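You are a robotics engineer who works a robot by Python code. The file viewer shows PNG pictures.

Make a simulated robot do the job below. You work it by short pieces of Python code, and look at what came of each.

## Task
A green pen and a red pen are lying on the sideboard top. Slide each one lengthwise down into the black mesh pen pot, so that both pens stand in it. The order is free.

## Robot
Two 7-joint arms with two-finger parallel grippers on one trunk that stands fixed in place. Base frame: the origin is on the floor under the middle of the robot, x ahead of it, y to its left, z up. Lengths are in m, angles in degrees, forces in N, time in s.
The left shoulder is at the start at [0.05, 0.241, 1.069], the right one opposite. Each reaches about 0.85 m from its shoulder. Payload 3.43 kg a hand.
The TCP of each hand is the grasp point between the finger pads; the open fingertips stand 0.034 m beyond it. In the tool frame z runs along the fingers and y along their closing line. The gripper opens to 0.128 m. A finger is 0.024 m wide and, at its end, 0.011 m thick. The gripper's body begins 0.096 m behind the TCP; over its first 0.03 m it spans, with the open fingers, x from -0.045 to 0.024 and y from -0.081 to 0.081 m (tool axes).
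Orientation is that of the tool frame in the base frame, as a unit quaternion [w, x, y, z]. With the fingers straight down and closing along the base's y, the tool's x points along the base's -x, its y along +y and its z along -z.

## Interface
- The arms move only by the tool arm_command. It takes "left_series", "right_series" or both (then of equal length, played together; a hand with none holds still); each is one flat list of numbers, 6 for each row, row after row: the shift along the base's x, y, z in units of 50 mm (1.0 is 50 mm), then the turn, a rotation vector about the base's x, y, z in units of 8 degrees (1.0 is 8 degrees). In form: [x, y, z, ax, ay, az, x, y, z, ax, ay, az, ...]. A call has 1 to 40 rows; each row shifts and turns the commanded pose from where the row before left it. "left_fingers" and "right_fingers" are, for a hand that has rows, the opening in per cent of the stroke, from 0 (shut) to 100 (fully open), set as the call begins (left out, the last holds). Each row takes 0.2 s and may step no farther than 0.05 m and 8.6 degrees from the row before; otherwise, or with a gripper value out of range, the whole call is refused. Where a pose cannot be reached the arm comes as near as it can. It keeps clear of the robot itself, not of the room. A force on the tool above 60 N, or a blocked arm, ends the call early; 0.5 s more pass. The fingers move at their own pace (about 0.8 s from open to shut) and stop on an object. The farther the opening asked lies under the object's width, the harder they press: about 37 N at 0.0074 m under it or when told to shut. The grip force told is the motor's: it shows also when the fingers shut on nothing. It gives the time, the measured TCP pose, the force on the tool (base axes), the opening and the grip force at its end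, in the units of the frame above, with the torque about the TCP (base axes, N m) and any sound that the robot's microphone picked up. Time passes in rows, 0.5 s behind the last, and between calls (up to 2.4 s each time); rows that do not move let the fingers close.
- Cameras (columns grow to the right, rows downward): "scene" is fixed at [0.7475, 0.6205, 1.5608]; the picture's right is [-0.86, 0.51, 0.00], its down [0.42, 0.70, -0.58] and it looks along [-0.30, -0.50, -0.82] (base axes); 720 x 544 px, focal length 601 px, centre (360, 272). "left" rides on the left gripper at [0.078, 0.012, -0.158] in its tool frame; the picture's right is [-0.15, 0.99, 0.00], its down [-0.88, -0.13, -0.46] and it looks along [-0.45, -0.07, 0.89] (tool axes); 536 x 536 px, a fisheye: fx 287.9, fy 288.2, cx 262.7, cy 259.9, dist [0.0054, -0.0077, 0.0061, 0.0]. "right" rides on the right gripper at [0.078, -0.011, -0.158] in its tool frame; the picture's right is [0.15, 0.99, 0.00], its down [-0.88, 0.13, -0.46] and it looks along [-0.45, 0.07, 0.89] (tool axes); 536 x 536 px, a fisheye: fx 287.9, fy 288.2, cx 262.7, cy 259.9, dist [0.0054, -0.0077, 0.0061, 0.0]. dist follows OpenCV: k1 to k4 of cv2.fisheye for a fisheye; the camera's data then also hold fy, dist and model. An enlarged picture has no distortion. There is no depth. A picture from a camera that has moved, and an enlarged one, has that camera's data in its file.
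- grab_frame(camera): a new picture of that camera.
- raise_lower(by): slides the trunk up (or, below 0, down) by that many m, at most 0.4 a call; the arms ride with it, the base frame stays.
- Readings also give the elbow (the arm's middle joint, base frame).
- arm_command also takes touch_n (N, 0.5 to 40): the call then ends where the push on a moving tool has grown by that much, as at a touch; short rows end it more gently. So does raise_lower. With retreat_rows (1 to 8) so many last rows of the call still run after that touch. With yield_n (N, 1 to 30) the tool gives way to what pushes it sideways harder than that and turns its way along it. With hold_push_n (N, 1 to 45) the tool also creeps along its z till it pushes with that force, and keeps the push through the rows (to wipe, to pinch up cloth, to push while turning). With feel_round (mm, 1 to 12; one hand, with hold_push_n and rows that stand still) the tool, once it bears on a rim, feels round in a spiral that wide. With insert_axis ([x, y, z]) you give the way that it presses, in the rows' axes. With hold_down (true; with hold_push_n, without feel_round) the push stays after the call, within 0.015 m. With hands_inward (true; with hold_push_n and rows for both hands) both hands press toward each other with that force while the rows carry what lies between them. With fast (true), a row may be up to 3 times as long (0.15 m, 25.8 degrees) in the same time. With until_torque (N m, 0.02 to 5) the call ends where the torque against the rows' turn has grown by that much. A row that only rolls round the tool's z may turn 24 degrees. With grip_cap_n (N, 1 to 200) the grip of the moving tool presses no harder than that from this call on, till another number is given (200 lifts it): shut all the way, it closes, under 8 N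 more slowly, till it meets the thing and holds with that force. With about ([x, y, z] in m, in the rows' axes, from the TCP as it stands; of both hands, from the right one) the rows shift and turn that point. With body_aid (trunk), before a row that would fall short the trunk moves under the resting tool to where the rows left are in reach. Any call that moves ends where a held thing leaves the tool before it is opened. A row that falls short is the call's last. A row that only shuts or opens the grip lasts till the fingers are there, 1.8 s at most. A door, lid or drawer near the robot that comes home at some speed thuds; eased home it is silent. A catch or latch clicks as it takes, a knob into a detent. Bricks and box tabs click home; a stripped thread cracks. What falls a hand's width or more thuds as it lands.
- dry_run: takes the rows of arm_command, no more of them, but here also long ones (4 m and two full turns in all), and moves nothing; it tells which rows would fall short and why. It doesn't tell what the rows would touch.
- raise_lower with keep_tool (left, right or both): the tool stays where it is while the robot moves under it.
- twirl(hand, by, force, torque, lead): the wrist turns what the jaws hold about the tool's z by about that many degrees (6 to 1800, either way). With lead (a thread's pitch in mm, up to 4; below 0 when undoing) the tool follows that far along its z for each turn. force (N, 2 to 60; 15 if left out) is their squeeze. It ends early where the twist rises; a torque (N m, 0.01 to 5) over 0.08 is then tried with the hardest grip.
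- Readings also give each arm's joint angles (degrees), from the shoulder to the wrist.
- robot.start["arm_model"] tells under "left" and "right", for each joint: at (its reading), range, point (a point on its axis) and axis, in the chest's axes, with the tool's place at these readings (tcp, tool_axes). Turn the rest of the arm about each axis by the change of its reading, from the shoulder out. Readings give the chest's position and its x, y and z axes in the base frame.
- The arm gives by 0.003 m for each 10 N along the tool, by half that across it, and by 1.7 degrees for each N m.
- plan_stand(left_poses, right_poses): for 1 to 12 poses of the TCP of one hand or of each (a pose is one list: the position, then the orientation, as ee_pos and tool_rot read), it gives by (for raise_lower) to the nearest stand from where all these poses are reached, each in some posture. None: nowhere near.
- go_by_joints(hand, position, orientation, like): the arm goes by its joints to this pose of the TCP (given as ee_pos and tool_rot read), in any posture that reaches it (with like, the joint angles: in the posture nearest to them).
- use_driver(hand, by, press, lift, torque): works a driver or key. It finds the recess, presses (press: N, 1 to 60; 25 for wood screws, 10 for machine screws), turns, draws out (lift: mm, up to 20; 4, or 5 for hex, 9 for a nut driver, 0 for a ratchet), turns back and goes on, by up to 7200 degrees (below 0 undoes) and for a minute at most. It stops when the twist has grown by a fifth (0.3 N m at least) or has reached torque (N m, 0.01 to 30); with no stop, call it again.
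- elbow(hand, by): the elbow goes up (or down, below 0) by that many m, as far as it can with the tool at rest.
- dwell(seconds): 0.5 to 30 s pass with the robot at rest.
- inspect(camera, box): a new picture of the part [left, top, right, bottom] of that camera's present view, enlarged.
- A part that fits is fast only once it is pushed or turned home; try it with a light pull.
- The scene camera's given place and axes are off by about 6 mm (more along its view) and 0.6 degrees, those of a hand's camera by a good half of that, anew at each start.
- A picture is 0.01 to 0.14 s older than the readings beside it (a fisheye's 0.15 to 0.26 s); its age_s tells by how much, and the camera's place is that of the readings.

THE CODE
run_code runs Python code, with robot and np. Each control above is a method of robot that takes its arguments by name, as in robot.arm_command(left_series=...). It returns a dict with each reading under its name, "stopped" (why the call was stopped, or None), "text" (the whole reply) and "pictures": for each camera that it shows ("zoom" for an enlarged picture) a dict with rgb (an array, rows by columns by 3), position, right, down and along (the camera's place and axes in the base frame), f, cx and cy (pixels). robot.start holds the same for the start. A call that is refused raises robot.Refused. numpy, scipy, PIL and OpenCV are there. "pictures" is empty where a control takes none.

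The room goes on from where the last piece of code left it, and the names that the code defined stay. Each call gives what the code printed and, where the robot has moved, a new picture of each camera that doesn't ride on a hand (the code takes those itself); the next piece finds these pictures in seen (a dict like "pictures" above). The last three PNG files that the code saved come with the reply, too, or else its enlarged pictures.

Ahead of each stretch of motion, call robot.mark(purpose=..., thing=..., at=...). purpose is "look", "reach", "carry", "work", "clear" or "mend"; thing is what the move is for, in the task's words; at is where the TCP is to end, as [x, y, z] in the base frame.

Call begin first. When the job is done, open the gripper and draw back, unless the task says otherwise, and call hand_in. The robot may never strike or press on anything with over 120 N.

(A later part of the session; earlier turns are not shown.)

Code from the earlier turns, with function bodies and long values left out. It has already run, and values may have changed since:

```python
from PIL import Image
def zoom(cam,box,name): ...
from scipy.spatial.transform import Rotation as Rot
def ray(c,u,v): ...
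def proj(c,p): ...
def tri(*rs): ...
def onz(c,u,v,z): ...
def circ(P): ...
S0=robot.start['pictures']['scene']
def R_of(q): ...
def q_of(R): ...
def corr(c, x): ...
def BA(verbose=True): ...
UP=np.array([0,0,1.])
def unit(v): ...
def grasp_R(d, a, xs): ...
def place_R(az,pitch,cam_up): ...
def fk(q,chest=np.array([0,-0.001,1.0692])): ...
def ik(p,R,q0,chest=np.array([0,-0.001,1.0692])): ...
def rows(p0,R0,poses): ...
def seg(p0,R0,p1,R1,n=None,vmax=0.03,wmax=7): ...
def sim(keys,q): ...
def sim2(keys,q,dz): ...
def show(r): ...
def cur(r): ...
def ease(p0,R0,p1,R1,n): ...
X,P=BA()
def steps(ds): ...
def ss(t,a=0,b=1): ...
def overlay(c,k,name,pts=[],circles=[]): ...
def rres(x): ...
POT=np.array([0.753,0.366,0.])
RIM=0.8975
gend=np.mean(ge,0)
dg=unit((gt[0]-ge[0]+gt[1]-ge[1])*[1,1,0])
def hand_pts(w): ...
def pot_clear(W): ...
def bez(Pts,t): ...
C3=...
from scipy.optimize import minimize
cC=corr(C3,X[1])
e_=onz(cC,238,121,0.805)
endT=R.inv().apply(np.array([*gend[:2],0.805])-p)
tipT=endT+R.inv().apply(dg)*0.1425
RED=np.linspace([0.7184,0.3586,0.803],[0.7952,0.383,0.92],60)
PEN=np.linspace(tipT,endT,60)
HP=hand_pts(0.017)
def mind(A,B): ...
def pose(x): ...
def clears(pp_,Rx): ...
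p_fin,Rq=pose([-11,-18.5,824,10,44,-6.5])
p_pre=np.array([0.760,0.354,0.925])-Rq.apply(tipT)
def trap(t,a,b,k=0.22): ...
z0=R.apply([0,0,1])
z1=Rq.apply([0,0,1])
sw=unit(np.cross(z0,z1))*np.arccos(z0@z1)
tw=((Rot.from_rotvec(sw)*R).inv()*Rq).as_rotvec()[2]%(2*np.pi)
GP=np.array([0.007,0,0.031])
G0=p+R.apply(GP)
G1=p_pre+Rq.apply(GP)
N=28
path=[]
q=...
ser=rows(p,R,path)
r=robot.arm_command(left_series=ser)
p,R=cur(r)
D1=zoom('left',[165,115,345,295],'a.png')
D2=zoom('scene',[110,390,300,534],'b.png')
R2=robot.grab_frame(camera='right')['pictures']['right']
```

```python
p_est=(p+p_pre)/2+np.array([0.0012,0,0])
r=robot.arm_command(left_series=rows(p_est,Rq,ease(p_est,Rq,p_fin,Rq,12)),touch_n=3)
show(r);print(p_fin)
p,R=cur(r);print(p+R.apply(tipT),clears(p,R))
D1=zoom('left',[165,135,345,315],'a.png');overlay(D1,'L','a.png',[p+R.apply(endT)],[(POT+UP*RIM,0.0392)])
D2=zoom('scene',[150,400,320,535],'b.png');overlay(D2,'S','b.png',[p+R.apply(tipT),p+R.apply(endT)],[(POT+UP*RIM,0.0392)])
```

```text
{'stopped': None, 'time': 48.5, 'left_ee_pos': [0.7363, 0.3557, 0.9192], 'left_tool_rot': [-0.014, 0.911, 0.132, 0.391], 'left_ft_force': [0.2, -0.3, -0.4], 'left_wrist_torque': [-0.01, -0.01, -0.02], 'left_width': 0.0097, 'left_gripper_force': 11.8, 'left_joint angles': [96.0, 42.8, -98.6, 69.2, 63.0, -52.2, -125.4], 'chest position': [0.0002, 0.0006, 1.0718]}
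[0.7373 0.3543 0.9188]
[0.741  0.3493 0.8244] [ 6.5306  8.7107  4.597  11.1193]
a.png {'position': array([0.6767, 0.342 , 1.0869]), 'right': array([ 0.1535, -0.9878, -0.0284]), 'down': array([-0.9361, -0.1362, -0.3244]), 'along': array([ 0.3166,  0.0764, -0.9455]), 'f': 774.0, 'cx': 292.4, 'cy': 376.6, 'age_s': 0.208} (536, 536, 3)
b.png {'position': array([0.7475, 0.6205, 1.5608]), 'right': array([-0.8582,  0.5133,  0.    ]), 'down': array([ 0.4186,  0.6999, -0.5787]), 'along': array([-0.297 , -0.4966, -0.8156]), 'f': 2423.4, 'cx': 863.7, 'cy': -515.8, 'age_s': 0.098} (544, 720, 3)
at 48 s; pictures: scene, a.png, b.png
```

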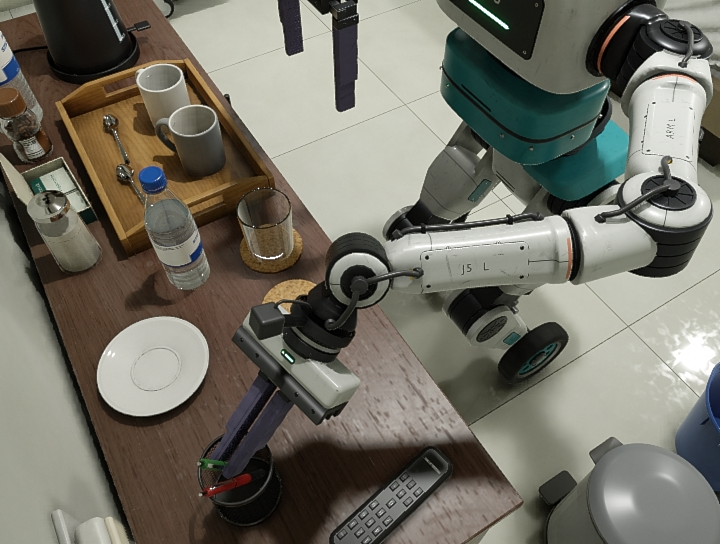

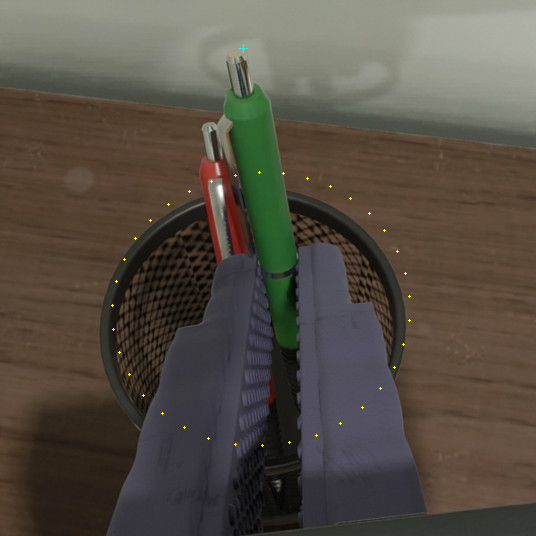

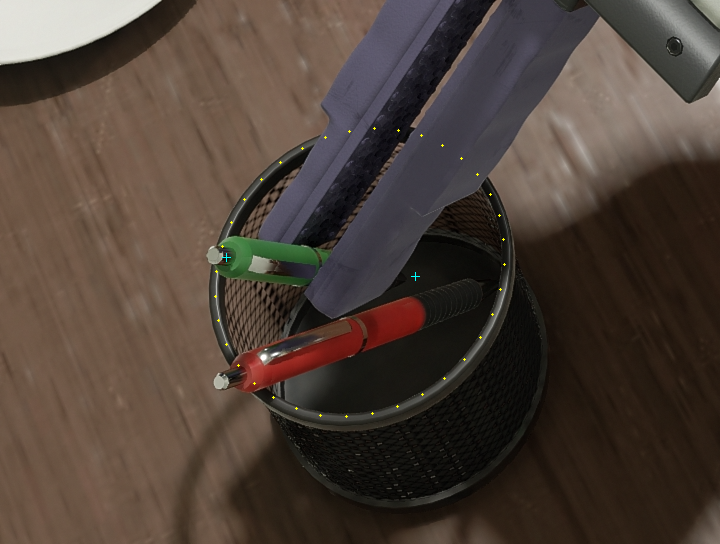

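```python
p_out=p+np.array([-0.13,-0.01,0.12])
robot.mark(purpose='clear',thing='green pen',at=[float(v) for v in p_out])
r=robot.arm_command(left_series=[0.]*6,left_fingers=14.5)
print(r['text'])
D1=zoom('left',[165,135,345,315],'a.png')
D2=zoom('scene',[150,400,320,535],'b.png')
```

```text
time: 49.0
left_ee_pos: [0.7362, 0.3559, 0.9191]
left_tool_rot: [-0.014, 0.911, 0.132, 0.391]
left_ft_force: [0.8, 0.4, 0.2]
left_mean force: [-0.02, 0.1, 0.03]
left_wrist_torque: [0.03, -0.01, -0.03]
left_width: 0.0185
left_gripper_force: 0.1
left_joint angles: [96.0, 42.8, -98.6, 69.2, 63.0, -52.2, -125.4]
left_elbow: [0.2875, 0.4363, 1.095]
right_ee_pos: [0.4396, 0.0121, 1.0906]
right_tool_rot: [0.0, 0.0, 1.0, 0.001]
right_ft_force: [0.7, -0.8, -0.1]
right_mean force: [-0.09, -0.05, -0.08]
right_wrist_torque: [-0.03, -0.01, 0.01]
right_width: 0.1279
right_gripper_force: 0.1
right_joint angles: [112.4, 2.9, -72.4, 67.3, -74.9, 114.8, -108.7]
right_elbow: [0.3382, -0.2376, 1.1969]
left joints allow a turn about the tool's z of: [50.0, -360.0]
trunk travel left (down, up): [-0.244, 0.157]
chest position: [0.0002, 0.0006, 1.0718]
chest axes: [[1.0, 0.0, 0.0], [0.0, 1.0, 0.0], [0.0, 0.0, 1.0]]
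a.png {'position': array([0.6767, 0.3421, 1.0868]), 'right': array([ 0.1537, -0.9877, -0.0284]), 'down': array([-0.9361, -0.1364, -0.3244]), 'along': array([ 0.3165,  0.0765, -0.9455]), 'f': 774.0, 'cx': 292.4, 'cy': 376.6, 'age_s': 0.192} (536, 536, 3)
b.png {'position': array([0.7475, 0.6205, 1.5608]), 'right': array([-0.8582,  0.5133,  0.    ]), 'down': array([ 0.4186,  0.6999, -0.5787]), 'along': array([-0.297 , -0.4966, -0.8156]), 'f': 2423.4, 'cx': 863.7, 'cy': -515.8, 'age_s': 0.081} (544, 720, 3)
at 49 s; pictures: scene, a.png, b.png
```

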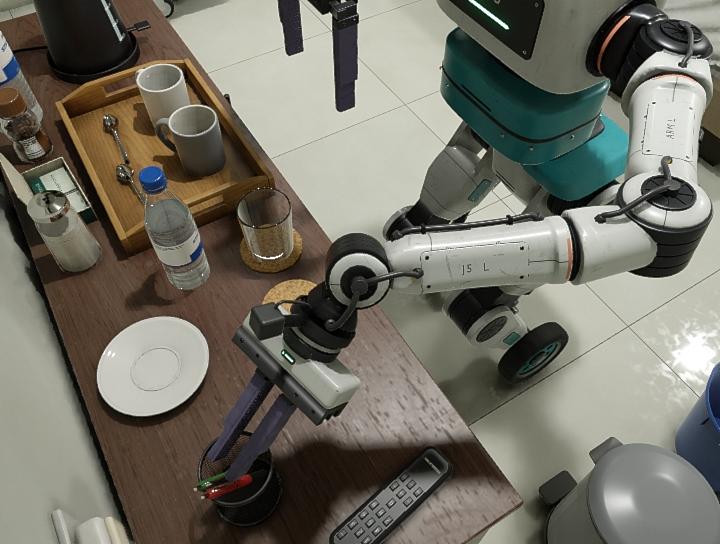

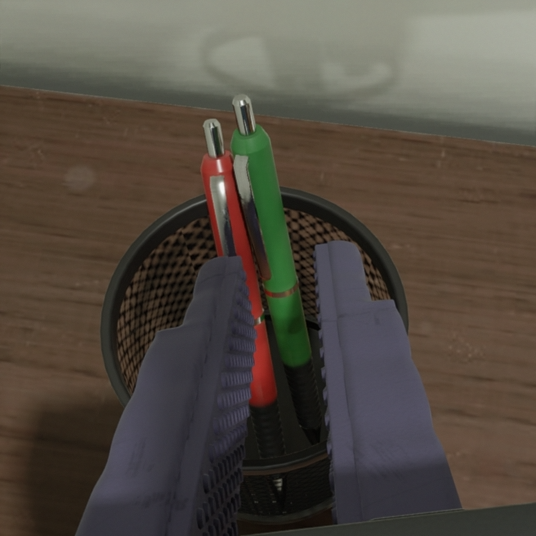

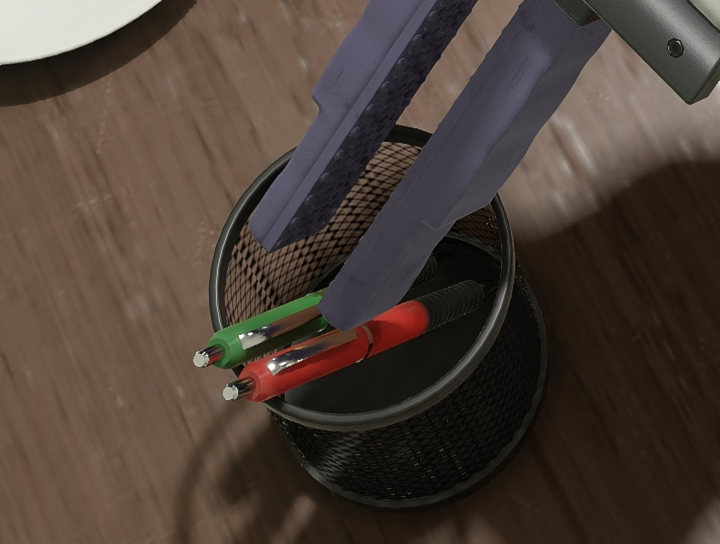

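```python
p,R=cur(r)
m=p+np.array([-0.045,-0.007,0.065])
print([round(pot_clear(p+(m-p)*t+R.apply(hand_pts(0.0185))),4) for t in (0,.1,.3,.6,1)])
r=robot.arm_command(left_series=rows(p,R,ease(p,R,m,R,5)))
r=robot.arm_command(left_series=rows(m,R,ease(m,R,p_out,R,6)),left_fingers=100)
show(r)
D2=zoom('scene',[150,400,320,535],'b.png');overlay(D2,'S','b.png',[],[(POT+UP*RIM,0.0392)])
L3=robot.grab_frame(camera='left')['pictures']['left'];u,v=proj(L3,POT+UP*0.86)
D1=zoom('left',[int(u-55),int(v-55),int(u+55),int(v+55)],'a.png')
S1=robot.grab_frame(camera='scene')['pictures']['scene']
Image.fromarray(((S0['rgb'].astype(int)+S1['rgb'])//2).astype('uint8')).save('c.png')
```

```text
[np.float64(0.0061), np.float64(0.007), np.float64(0.0105), np.float64(0.025), np.float64(0.0516)]
{'stopped': None, 'time': 52.1, 'left_ee_pos': [0.6062, 0.3437, 1.0407], 'left_tool_rot': [-0.012, 0.911, 0.132, 0.39], 'left_ft_force': [0.1, 0.2, -0.3], 'left_wrist_torque': [0.01, 0.02, 0.02], 'left_width': 0.1277, 'left_gripper_force': 0.1, 'left_joint angles': [113.1, 59.8, -95.8, 101.6, 67.4, -73.2, -118.9], 'chest position': [0.0, -0.0005, 1.073]}
b.png {'position': array([0.7475, 0.6205, 1.5608]), 'right': array([-0.8582,  0.5133,  0.    ]), 'down': array([ 0.4186,  0.6999, -0.5787]), 'along': array([-0.297 , -0.4966, -0.8156]), 'f': 2423.4, 'cx': 863.7, 'cy': -515.8, 'age_s': 0.058} (544, 720, 3)
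a.png {'position': array([0.5487, 0.3309, 1.2082]), 'right': array([ 0.1528, -0.9879, -0.0257]), 'down': array([-0.9362, -0.1365, -0.3239]), 'along': array([ 0.3165,  0.0735, -0.9458]), 'f': 1307.4, 'cx': 251.3, 'cy': 558.2, 'age_s': 0.202} (536, 536, 3)
at 52 s; pictures: scene, b.png, a.png, c.png
```

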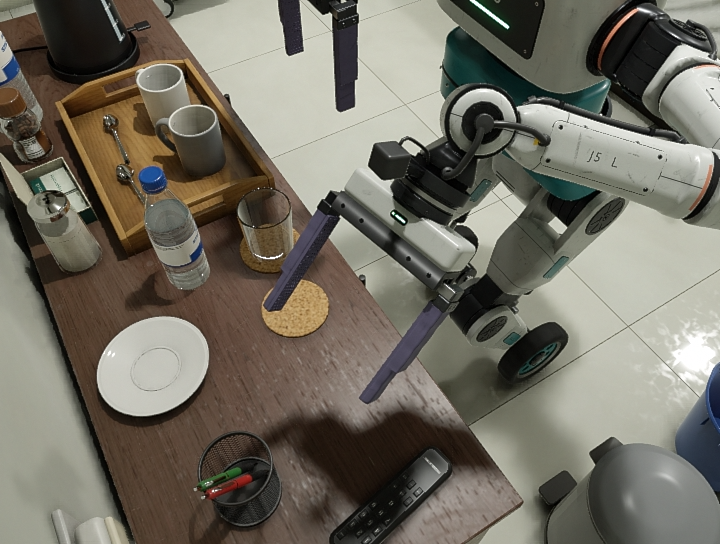

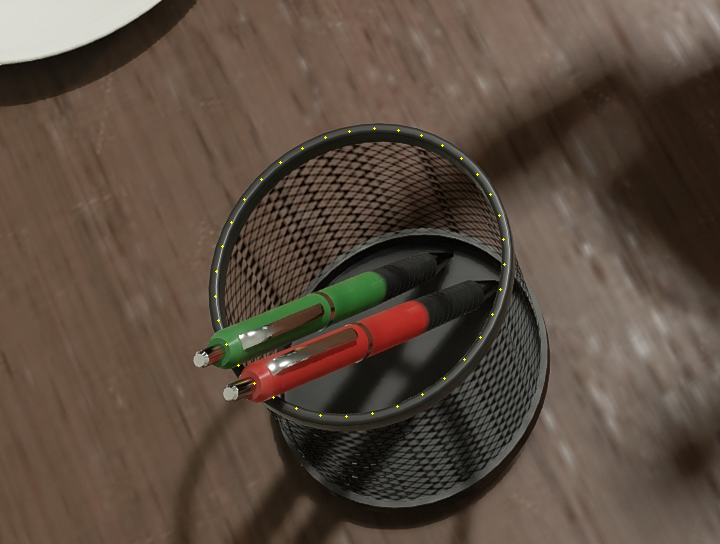

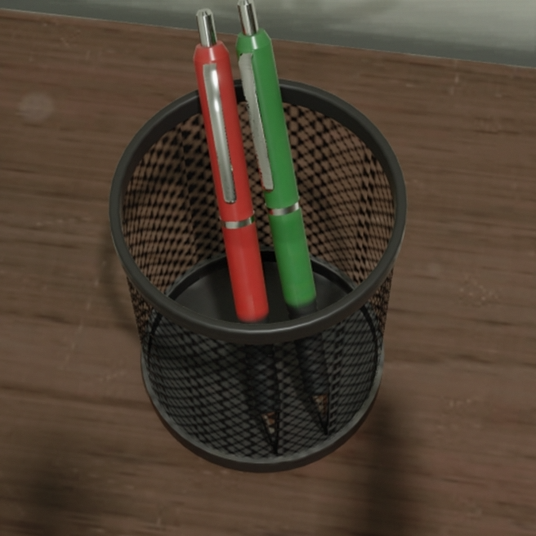

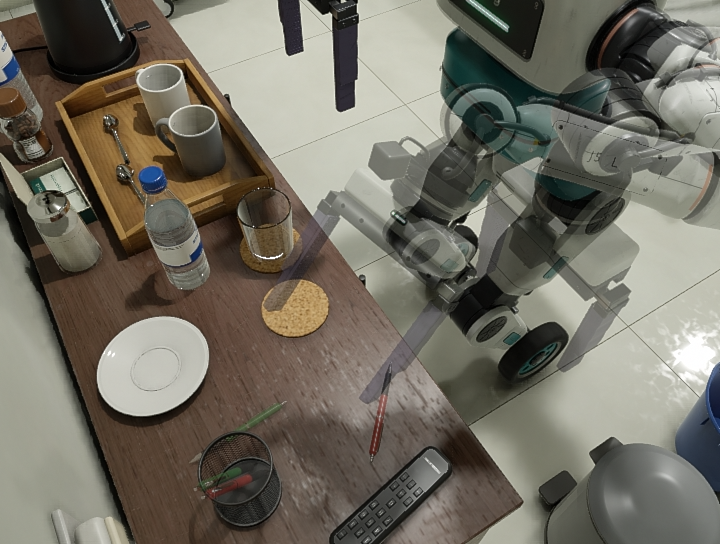

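Request:
hand_in()

```text
Handed in.
```

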